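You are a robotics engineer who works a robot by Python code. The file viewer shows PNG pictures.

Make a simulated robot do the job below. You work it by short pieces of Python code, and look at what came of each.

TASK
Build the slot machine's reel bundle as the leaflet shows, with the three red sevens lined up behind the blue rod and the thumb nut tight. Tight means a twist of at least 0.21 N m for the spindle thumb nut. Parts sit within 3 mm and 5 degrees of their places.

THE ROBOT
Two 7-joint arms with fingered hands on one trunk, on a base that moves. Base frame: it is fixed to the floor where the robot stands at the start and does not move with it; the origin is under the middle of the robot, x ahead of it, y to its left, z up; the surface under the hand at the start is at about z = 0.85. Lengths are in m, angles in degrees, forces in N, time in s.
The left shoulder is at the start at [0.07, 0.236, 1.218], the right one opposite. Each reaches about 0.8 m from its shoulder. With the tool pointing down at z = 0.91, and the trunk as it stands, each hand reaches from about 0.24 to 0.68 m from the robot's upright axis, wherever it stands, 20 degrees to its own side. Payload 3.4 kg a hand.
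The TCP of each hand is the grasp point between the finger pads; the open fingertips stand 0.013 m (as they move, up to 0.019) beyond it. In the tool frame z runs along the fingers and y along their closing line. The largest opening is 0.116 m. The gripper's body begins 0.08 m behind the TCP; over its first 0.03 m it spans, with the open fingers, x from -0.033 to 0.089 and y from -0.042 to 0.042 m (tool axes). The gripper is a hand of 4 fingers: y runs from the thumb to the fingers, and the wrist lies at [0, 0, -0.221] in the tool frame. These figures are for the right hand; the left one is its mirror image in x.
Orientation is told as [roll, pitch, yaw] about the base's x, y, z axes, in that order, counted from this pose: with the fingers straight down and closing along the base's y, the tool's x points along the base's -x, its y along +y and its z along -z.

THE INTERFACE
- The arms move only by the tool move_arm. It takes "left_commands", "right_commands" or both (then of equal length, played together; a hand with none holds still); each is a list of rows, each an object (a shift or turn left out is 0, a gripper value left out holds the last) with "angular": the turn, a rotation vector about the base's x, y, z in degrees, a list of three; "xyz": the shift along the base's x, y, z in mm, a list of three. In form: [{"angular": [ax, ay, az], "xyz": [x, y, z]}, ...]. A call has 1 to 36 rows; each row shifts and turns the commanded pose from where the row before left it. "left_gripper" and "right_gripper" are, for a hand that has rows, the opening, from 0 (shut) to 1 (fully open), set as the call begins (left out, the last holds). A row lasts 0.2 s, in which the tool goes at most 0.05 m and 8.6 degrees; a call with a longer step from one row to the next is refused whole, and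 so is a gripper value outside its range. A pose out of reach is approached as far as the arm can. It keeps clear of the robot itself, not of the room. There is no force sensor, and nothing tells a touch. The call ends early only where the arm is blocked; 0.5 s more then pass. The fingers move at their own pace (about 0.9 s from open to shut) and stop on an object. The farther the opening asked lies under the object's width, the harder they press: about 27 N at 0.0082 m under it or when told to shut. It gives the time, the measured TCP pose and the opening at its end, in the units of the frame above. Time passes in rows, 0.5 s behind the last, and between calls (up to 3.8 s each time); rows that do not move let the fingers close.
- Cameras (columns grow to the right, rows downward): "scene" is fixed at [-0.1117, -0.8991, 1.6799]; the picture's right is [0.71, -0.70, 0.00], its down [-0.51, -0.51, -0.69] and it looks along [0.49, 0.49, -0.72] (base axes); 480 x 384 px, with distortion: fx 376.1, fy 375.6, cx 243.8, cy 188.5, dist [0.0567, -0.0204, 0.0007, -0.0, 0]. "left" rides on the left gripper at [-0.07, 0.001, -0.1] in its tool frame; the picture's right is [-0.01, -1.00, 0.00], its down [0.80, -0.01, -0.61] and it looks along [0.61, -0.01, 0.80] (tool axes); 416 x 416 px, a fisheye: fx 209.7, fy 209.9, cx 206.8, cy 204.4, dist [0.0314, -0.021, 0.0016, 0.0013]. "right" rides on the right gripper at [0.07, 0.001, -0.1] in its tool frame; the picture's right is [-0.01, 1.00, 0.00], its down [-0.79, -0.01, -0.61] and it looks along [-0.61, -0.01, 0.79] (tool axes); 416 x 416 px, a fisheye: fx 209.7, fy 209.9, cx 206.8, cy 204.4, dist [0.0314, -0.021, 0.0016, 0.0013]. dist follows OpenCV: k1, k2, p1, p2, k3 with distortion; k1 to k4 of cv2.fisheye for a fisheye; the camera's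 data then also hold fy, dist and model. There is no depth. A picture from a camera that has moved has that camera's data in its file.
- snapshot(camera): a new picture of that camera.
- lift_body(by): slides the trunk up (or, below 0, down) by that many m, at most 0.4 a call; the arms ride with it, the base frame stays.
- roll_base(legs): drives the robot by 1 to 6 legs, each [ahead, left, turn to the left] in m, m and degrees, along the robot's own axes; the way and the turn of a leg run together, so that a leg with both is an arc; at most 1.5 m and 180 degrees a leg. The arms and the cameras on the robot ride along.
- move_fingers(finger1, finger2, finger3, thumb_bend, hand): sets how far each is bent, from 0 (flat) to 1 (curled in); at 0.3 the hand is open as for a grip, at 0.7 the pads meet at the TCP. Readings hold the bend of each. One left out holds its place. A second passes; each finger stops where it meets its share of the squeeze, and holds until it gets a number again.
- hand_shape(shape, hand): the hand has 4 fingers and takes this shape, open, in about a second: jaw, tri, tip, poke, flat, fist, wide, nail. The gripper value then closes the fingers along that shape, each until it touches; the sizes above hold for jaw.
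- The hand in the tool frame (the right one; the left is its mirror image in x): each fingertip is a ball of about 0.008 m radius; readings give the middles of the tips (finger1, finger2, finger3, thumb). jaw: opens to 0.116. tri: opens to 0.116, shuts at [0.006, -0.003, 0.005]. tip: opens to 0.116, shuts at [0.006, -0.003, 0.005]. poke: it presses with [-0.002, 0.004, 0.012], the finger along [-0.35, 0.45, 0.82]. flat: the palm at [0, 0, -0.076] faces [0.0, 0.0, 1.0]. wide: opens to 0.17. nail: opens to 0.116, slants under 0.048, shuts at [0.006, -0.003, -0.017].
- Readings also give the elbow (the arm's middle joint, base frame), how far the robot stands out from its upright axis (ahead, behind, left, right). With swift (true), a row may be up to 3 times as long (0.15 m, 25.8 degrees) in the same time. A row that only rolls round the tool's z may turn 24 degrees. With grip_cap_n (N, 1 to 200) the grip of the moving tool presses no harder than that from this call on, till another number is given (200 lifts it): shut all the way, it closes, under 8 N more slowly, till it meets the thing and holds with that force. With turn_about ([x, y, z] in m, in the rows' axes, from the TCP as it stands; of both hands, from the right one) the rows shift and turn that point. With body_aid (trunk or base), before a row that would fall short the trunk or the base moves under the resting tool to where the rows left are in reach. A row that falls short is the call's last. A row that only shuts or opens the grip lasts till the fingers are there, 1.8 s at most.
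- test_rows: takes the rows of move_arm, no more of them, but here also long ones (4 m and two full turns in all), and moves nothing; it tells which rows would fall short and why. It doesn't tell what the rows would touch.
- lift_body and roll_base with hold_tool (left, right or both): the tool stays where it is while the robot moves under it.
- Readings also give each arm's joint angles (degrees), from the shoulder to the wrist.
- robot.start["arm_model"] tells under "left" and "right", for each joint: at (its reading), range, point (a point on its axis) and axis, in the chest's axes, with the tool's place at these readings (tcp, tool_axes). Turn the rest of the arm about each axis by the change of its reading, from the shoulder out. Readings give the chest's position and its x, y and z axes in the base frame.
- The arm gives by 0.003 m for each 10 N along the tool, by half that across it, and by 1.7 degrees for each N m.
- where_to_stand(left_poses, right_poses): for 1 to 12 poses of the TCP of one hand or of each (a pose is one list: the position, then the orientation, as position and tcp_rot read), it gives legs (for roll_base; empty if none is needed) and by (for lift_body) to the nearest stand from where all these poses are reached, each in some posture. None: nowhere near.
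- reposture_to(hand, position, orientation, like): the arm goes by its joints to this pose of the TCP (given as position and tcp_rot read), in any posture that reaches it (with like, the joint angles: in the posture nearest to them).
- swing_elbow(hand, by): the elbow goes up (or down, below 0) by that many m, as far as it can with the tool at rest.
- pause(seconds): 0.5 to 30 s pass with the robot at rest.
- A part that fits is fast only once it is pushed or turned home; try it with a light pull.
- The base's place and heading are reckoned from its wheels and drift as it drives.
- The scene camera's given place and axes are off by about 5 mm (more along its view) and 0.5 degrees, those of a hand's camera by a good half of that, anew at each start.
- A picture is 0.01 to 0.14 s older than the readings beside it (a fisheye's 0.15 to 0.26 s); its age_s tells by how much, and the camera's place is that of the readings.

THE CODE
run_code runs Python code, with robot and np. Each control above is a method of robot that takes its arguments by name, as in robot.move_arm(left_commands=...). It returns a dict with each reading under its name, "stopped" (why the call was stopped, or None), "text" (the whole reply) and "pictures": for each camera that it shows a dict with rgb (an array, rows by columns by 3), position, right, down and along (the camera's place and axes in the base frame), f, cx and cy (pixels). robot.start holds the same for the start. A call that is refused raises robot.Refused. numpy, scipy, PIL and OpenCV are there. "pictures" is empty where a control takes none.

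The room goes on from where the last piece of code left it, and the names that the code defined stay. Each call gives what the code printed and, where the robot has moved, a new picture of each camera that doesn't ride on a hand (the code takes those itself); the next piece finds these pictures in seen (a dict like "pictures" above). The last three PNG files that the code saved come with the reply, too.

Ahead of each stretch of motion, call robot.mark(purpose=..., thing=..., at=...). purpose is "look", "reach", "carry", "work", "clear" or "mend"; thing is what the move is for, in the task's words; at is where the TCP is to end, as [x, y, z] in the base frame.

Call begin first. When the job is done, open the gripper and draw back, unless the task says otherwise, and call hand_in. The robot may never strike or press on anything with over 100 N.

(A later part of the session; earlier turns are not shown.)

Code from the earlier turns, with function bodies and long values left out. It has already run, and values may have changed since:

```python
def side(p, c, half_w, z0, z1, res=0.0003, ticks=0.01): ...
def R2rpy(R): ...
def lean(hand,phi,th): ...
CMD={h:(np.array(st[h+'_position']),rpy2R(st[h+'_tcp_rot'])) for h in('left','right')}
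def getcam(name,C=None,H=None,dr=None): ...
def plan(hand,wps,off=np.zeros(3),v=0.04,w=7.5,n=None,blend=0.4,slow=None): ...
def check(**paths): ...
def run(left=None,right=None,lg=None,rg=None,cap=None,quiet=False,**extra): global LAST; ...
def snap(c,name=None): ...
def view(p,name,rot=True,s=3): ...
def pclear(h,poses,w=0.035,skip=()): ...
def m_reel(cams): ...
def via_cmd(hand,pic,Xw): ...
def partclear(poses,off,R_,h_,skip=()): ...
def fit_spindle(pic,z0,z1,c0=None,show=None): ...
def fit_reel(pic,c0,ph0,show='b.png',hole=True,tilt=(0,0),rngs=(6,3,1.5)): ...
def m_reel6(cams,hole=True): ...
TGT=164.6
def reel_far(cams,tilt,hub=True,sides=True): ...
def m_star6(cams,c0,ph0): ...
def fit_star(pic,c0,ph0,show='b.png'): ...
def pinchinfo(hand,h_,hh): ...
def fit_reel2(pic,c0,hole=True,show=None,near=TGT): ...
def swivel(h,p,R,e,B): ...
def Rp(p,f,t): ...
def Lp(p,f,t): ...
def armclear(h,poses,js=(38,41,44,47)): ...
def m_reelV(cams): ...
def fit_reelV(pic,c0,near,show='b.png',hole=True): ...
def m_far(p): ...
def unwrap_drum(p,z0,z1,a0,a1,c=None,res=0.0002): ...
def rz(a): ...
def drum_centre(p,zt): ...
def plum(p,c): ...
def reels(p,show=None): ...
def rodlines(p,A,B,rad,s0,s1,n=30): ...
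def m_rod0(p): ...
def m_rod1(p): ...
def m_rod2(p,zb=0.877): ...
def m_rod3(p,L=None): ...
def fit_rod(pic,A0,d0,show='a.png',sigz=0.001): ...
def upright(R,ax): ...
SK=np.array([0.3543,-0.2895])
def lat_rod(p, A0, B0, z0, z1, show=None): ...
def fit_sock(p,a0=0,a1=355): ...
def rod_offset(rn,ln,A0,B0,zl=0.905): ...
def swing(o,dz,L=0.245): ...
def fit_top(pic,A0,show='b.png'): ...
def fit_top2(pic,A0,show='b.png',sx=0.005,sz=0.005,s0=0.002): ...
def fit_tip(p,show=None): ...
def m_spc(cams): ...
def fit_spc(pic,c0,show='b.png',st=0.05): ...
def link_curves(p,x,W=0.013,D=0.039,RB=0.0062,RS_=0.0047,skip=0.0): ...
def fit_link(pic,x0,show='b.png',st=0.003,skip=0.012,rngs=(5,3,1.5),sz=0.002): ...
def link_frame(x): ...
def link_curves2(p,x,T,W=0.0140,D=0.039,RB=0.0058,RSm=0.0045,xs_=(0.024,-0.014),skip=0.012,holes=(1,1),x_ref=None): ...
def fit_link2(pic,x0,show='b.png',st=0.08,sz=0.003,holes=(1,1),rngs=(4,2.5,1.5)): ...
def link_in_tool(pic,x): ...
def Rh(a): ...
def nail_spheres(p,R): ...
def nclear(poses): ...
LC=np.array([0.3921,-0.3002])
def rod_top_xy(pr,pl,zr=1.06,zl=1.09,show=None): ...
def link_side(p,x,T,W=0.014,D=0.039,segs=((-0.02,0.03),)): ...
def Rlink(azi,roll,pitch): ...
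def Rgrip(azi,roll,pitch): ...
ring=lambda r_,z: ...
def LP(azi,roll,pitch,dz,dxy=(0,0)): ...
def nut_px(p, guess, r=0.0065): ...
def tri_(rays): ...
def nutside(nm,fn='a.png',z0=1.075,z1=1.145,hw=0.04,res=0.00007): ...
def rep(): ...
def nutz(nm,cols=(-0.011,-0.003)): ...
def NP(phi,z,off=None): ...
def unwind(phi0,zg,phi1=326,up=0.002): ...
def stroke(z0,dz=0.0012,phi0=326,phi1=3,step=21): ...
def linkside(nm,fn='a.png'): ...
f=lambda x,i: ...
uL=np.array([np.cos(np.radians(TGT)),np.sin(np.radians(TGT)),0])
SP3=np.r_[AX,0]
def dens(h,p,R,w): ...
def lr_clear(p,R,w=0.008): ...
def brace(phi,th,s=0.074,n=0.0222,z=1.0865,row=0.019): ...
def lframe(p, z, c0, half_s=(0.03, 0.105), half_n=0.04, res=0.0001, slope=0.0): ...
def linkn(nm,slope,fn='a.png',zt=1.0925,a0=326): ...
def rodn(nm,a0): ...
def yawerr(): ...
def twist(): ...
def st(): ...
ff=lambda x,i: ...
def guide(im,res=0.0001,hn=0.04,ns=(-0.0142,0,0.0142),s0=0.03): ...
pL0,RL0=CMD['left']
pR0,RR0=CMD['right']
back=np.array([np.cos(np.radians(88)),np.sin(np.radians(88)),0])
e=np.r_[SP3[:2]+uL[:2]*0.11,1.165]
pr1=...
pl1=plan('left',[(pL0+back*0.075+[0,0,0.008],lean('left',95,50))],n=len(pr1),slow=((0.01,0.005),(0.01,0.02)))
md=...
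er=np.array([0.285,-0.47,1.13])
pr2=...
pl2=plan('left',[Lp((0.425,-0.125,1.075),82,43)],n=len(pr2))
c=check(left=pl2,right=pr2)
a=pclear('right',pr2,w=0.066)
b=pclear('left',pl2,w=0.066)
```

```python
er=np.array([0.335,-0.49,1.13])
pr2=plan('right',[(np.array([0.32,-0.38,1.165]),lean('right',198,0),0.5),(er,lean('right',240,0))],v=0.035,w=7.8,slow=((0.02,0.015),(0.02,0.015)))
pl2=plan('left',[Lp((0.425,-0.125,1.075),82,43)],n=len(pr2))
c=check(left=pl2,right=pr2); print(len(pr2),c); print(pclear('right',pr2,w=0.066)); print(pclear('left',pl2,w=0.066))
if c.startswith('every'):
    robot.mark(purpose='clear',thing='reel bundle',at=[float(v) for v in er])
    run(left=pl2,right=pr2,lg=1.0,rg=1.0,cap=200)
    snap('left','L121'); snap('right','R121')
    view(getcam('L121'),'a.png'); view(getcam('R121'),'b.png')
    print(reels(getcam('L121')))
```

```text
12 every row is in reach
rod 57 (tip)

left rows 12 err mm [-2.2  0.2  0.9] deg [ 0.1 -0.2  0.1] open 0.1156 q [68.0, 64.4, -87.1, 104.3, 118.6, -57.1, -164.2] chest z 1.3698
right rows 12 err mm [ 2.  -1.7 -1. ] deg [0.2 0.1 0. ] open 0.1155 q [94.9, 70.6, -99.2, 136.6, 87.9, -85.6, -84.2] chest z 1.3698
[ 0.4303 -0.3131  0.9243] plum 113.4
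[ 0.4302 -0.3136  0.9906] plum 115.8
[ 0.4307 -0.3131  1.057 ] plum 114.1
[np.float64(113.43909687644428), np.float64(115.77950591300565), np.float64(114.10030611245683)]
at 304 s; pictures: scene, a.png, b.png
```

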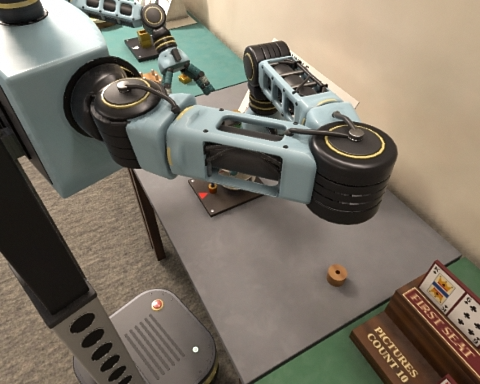

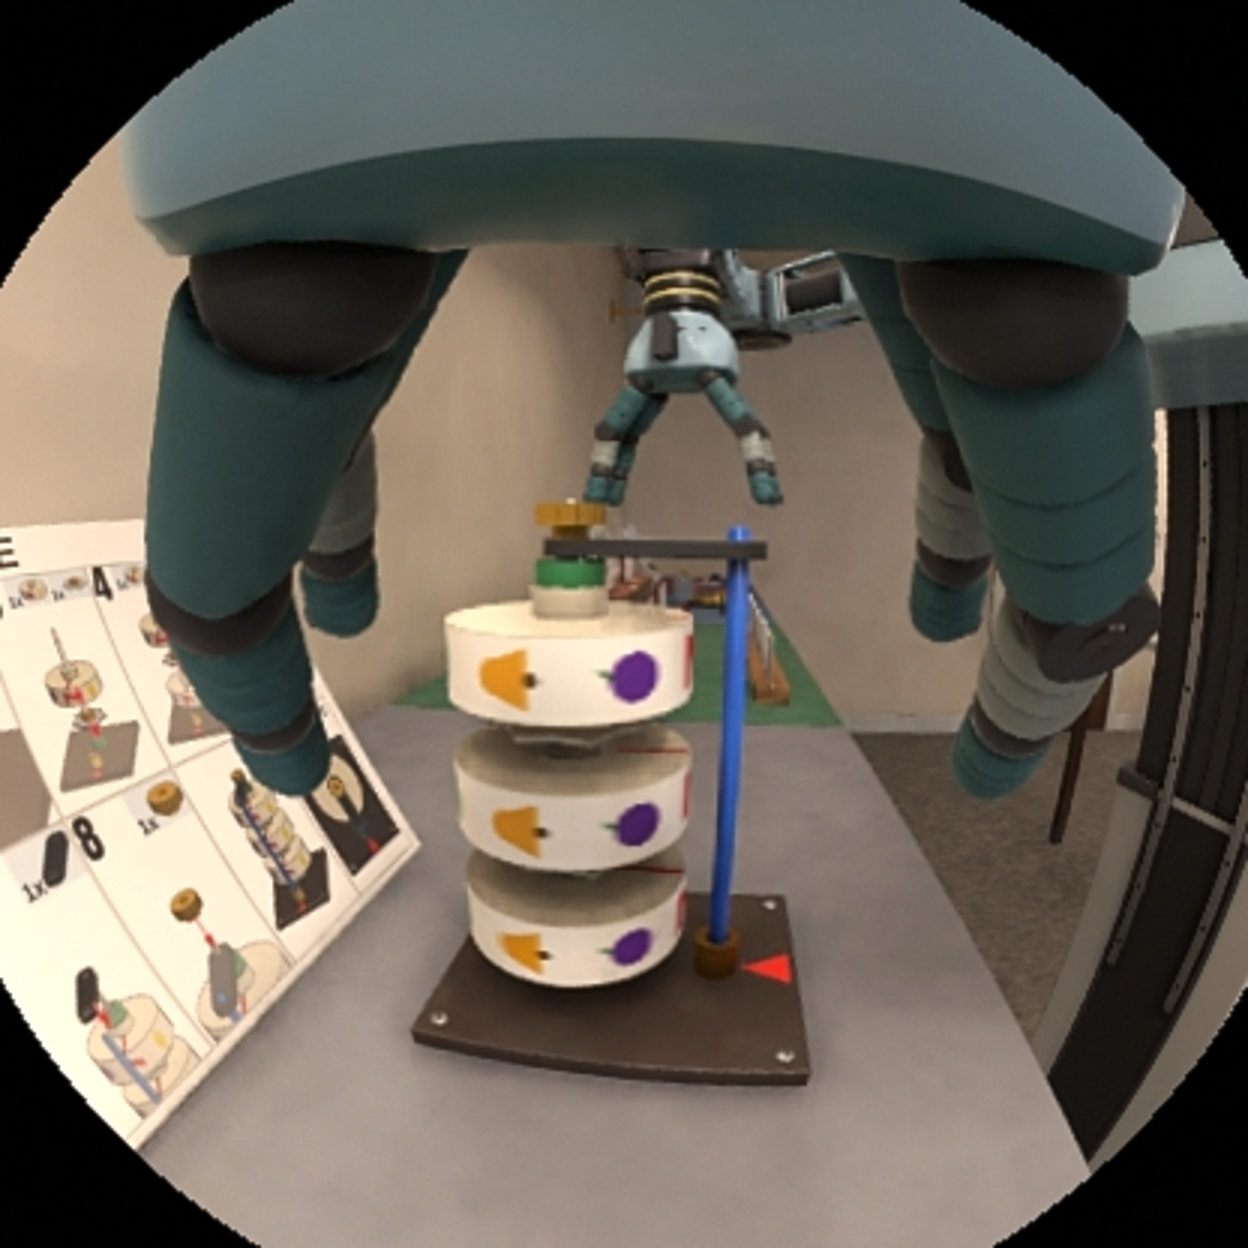

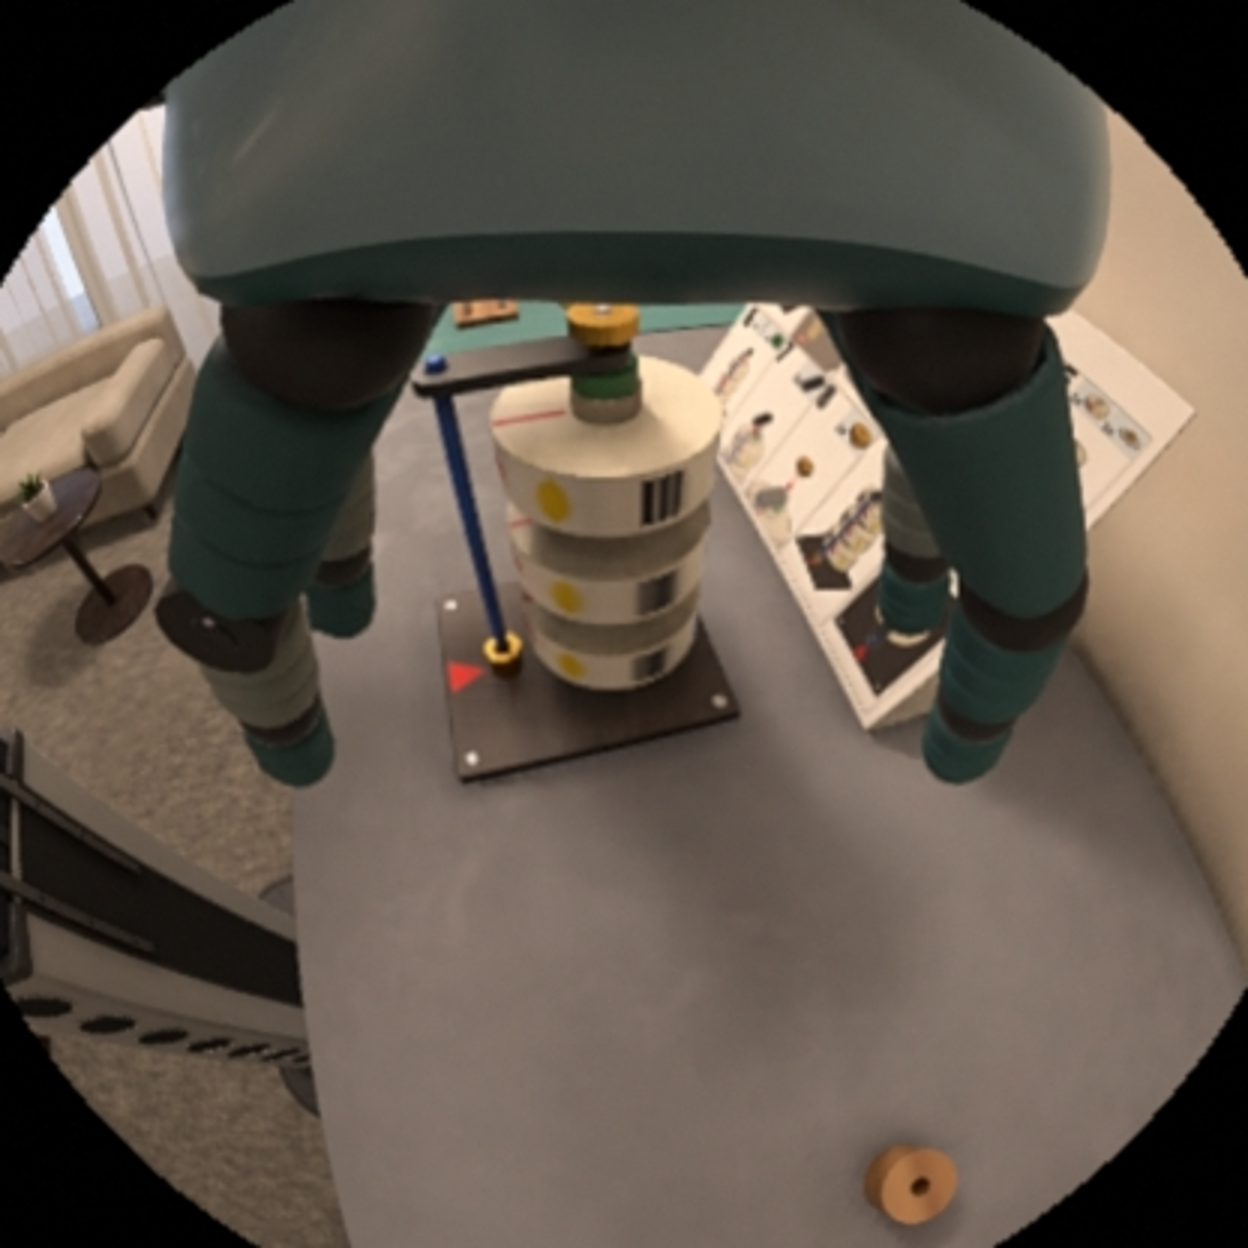

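```python
from PIL import ImageDraw
pl=getcam('L121')
side(pl,LC,0.07,1.06,1.125,0.0001).save('a.png')
def rodx(p,zs,c):
    out=[]
    for z in zs:
        im=np.asarray(side(p,c,0.015,z-0.004,z+0.004,0.0001,1.0)).astype(float)
        w=np.clip((im[...,2]-im[...,0]).mean(0)-15,0,None); m=np.nonzero(w>0.3*w.max())[0]
        out.append(round(((m[0]+m[-1])/2-150)*0.1,1))
    return out
zs=[0.895,0.94,0.99,1.04,1.07]
print('rod lateral offsets mm, left view ',rodx(pl,zs,SK[:2]))
print('front view',rodx(getcam('R120'),zs[:4],SK[:2]))
print('right view',rodx(getcam('R121'),zs,SK[:2]))
r=fit_link2('R120',[0.392,-0.300,1.0925,164,0,0],show='b.png',holes=(0,0))
side(getcam('R120'),SP3[:2]+uL[:2]*0.059,0.05,0.86,1.10,0.0003).save('c.png')
print('lines',[round(v+49,1) for v in reels(pl)],'target',TGT)
```

```text
rod lateral offsets mm, left view  [np.float64(-1.2), np.float64(-0.7), np.float64(-0.8), np.float64(-1.2), np.float64(-0.8)]
front view [np.float64(0.0), np.float64(-0.8), np.float64(-1.2), np.float64(-1.4)]
right view [np.float64(0.0), np.float64(-0.0), np.float64(-0.3), np.float64(-0.3), np.float64(-0.8)]
link [ 0.3911 -0.2981  1.0953] az 164.3 roll, pitch [-2.1 -0.1] [0.0006 0.0002 0.0009 0.1656 0.0287 0.0088] tool [-0.069   0.0013  0.0687]
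[ 0.4303 -0.3131  0.9243] plum 113.4
[ 0.4302 -0.3136  0.9906] plum 115.8
[ 0.4307 -0.3131  1.057 ] plum 114.1
lines [np.float64(162.4), np.float64(164.8), np.float64(163.1)] target 164.6
at 304 s; pictures: a.png, b.png, c.png
```

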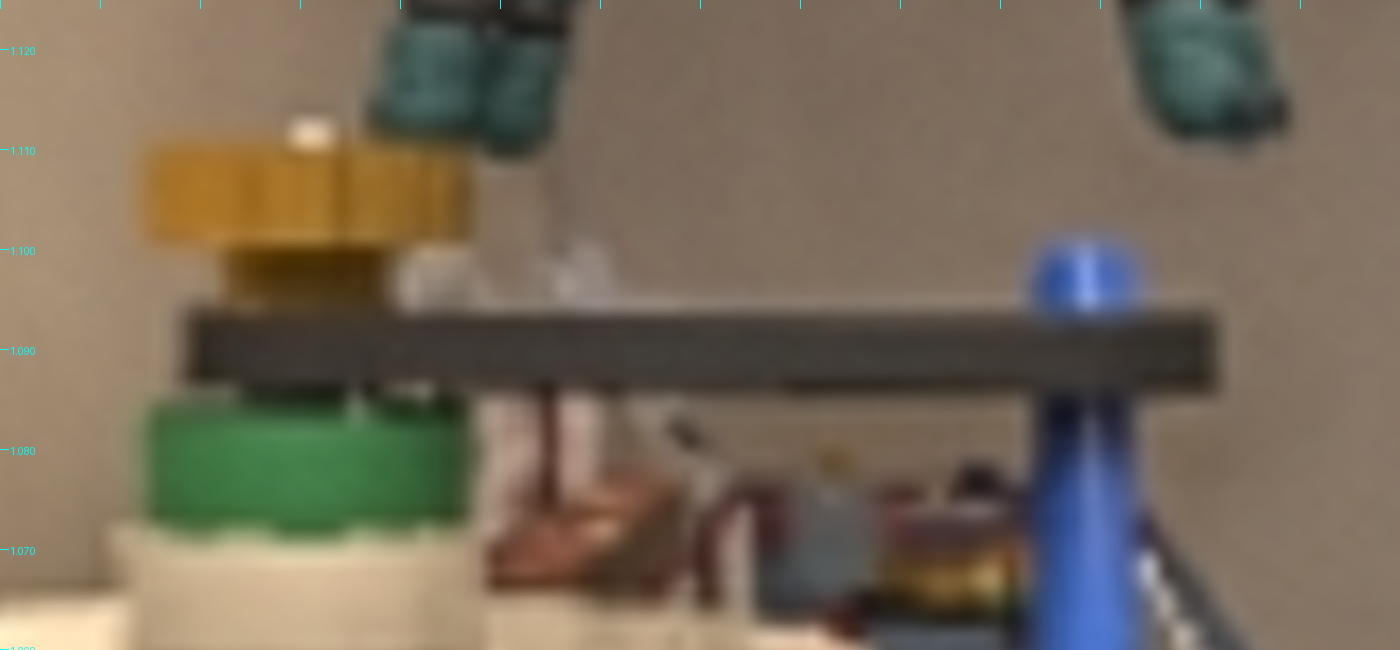

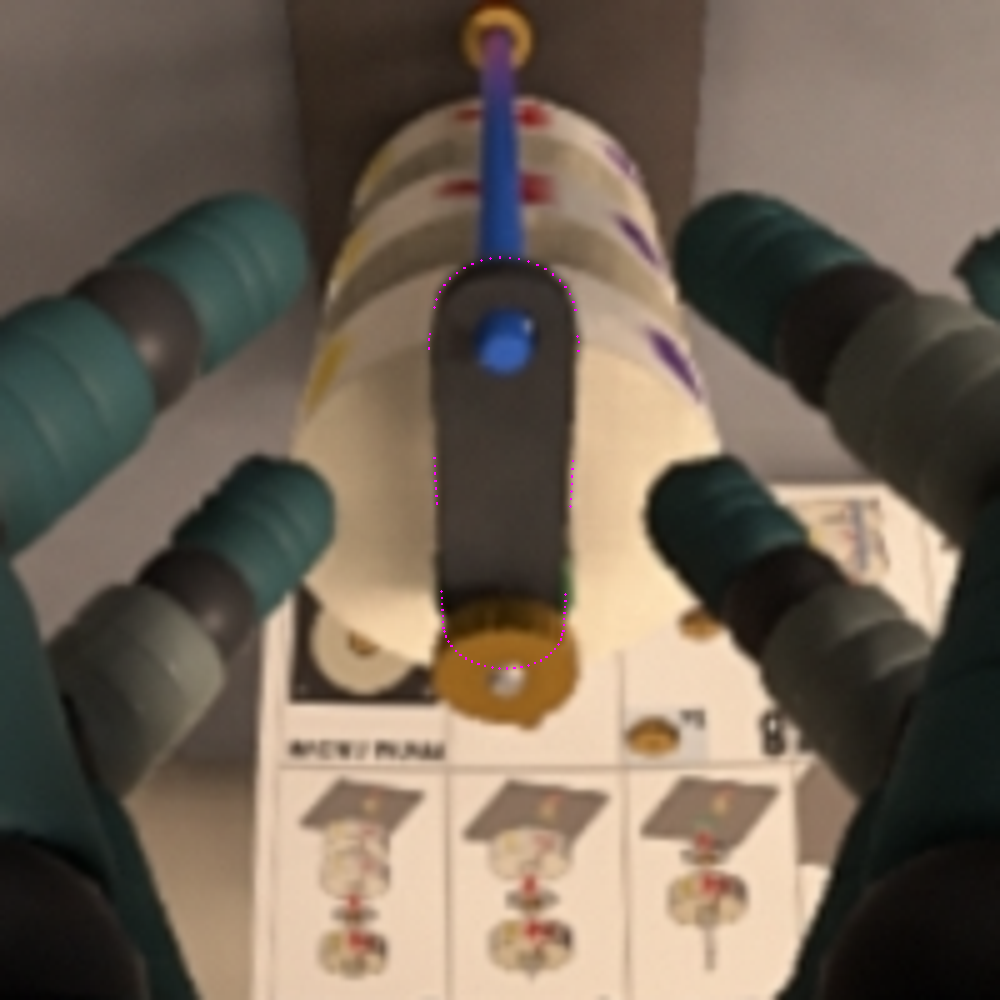

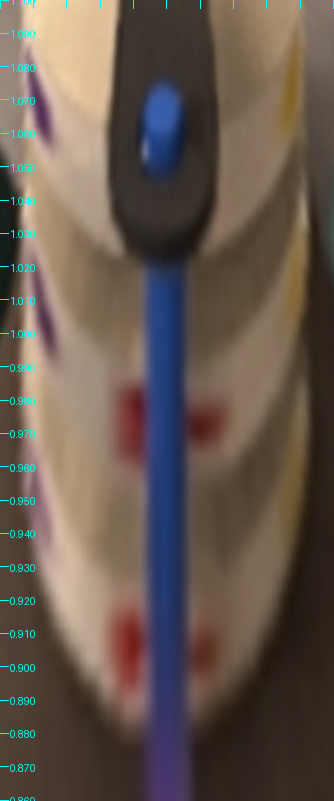

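Request:
hand_in()

```text
Handed in.
```

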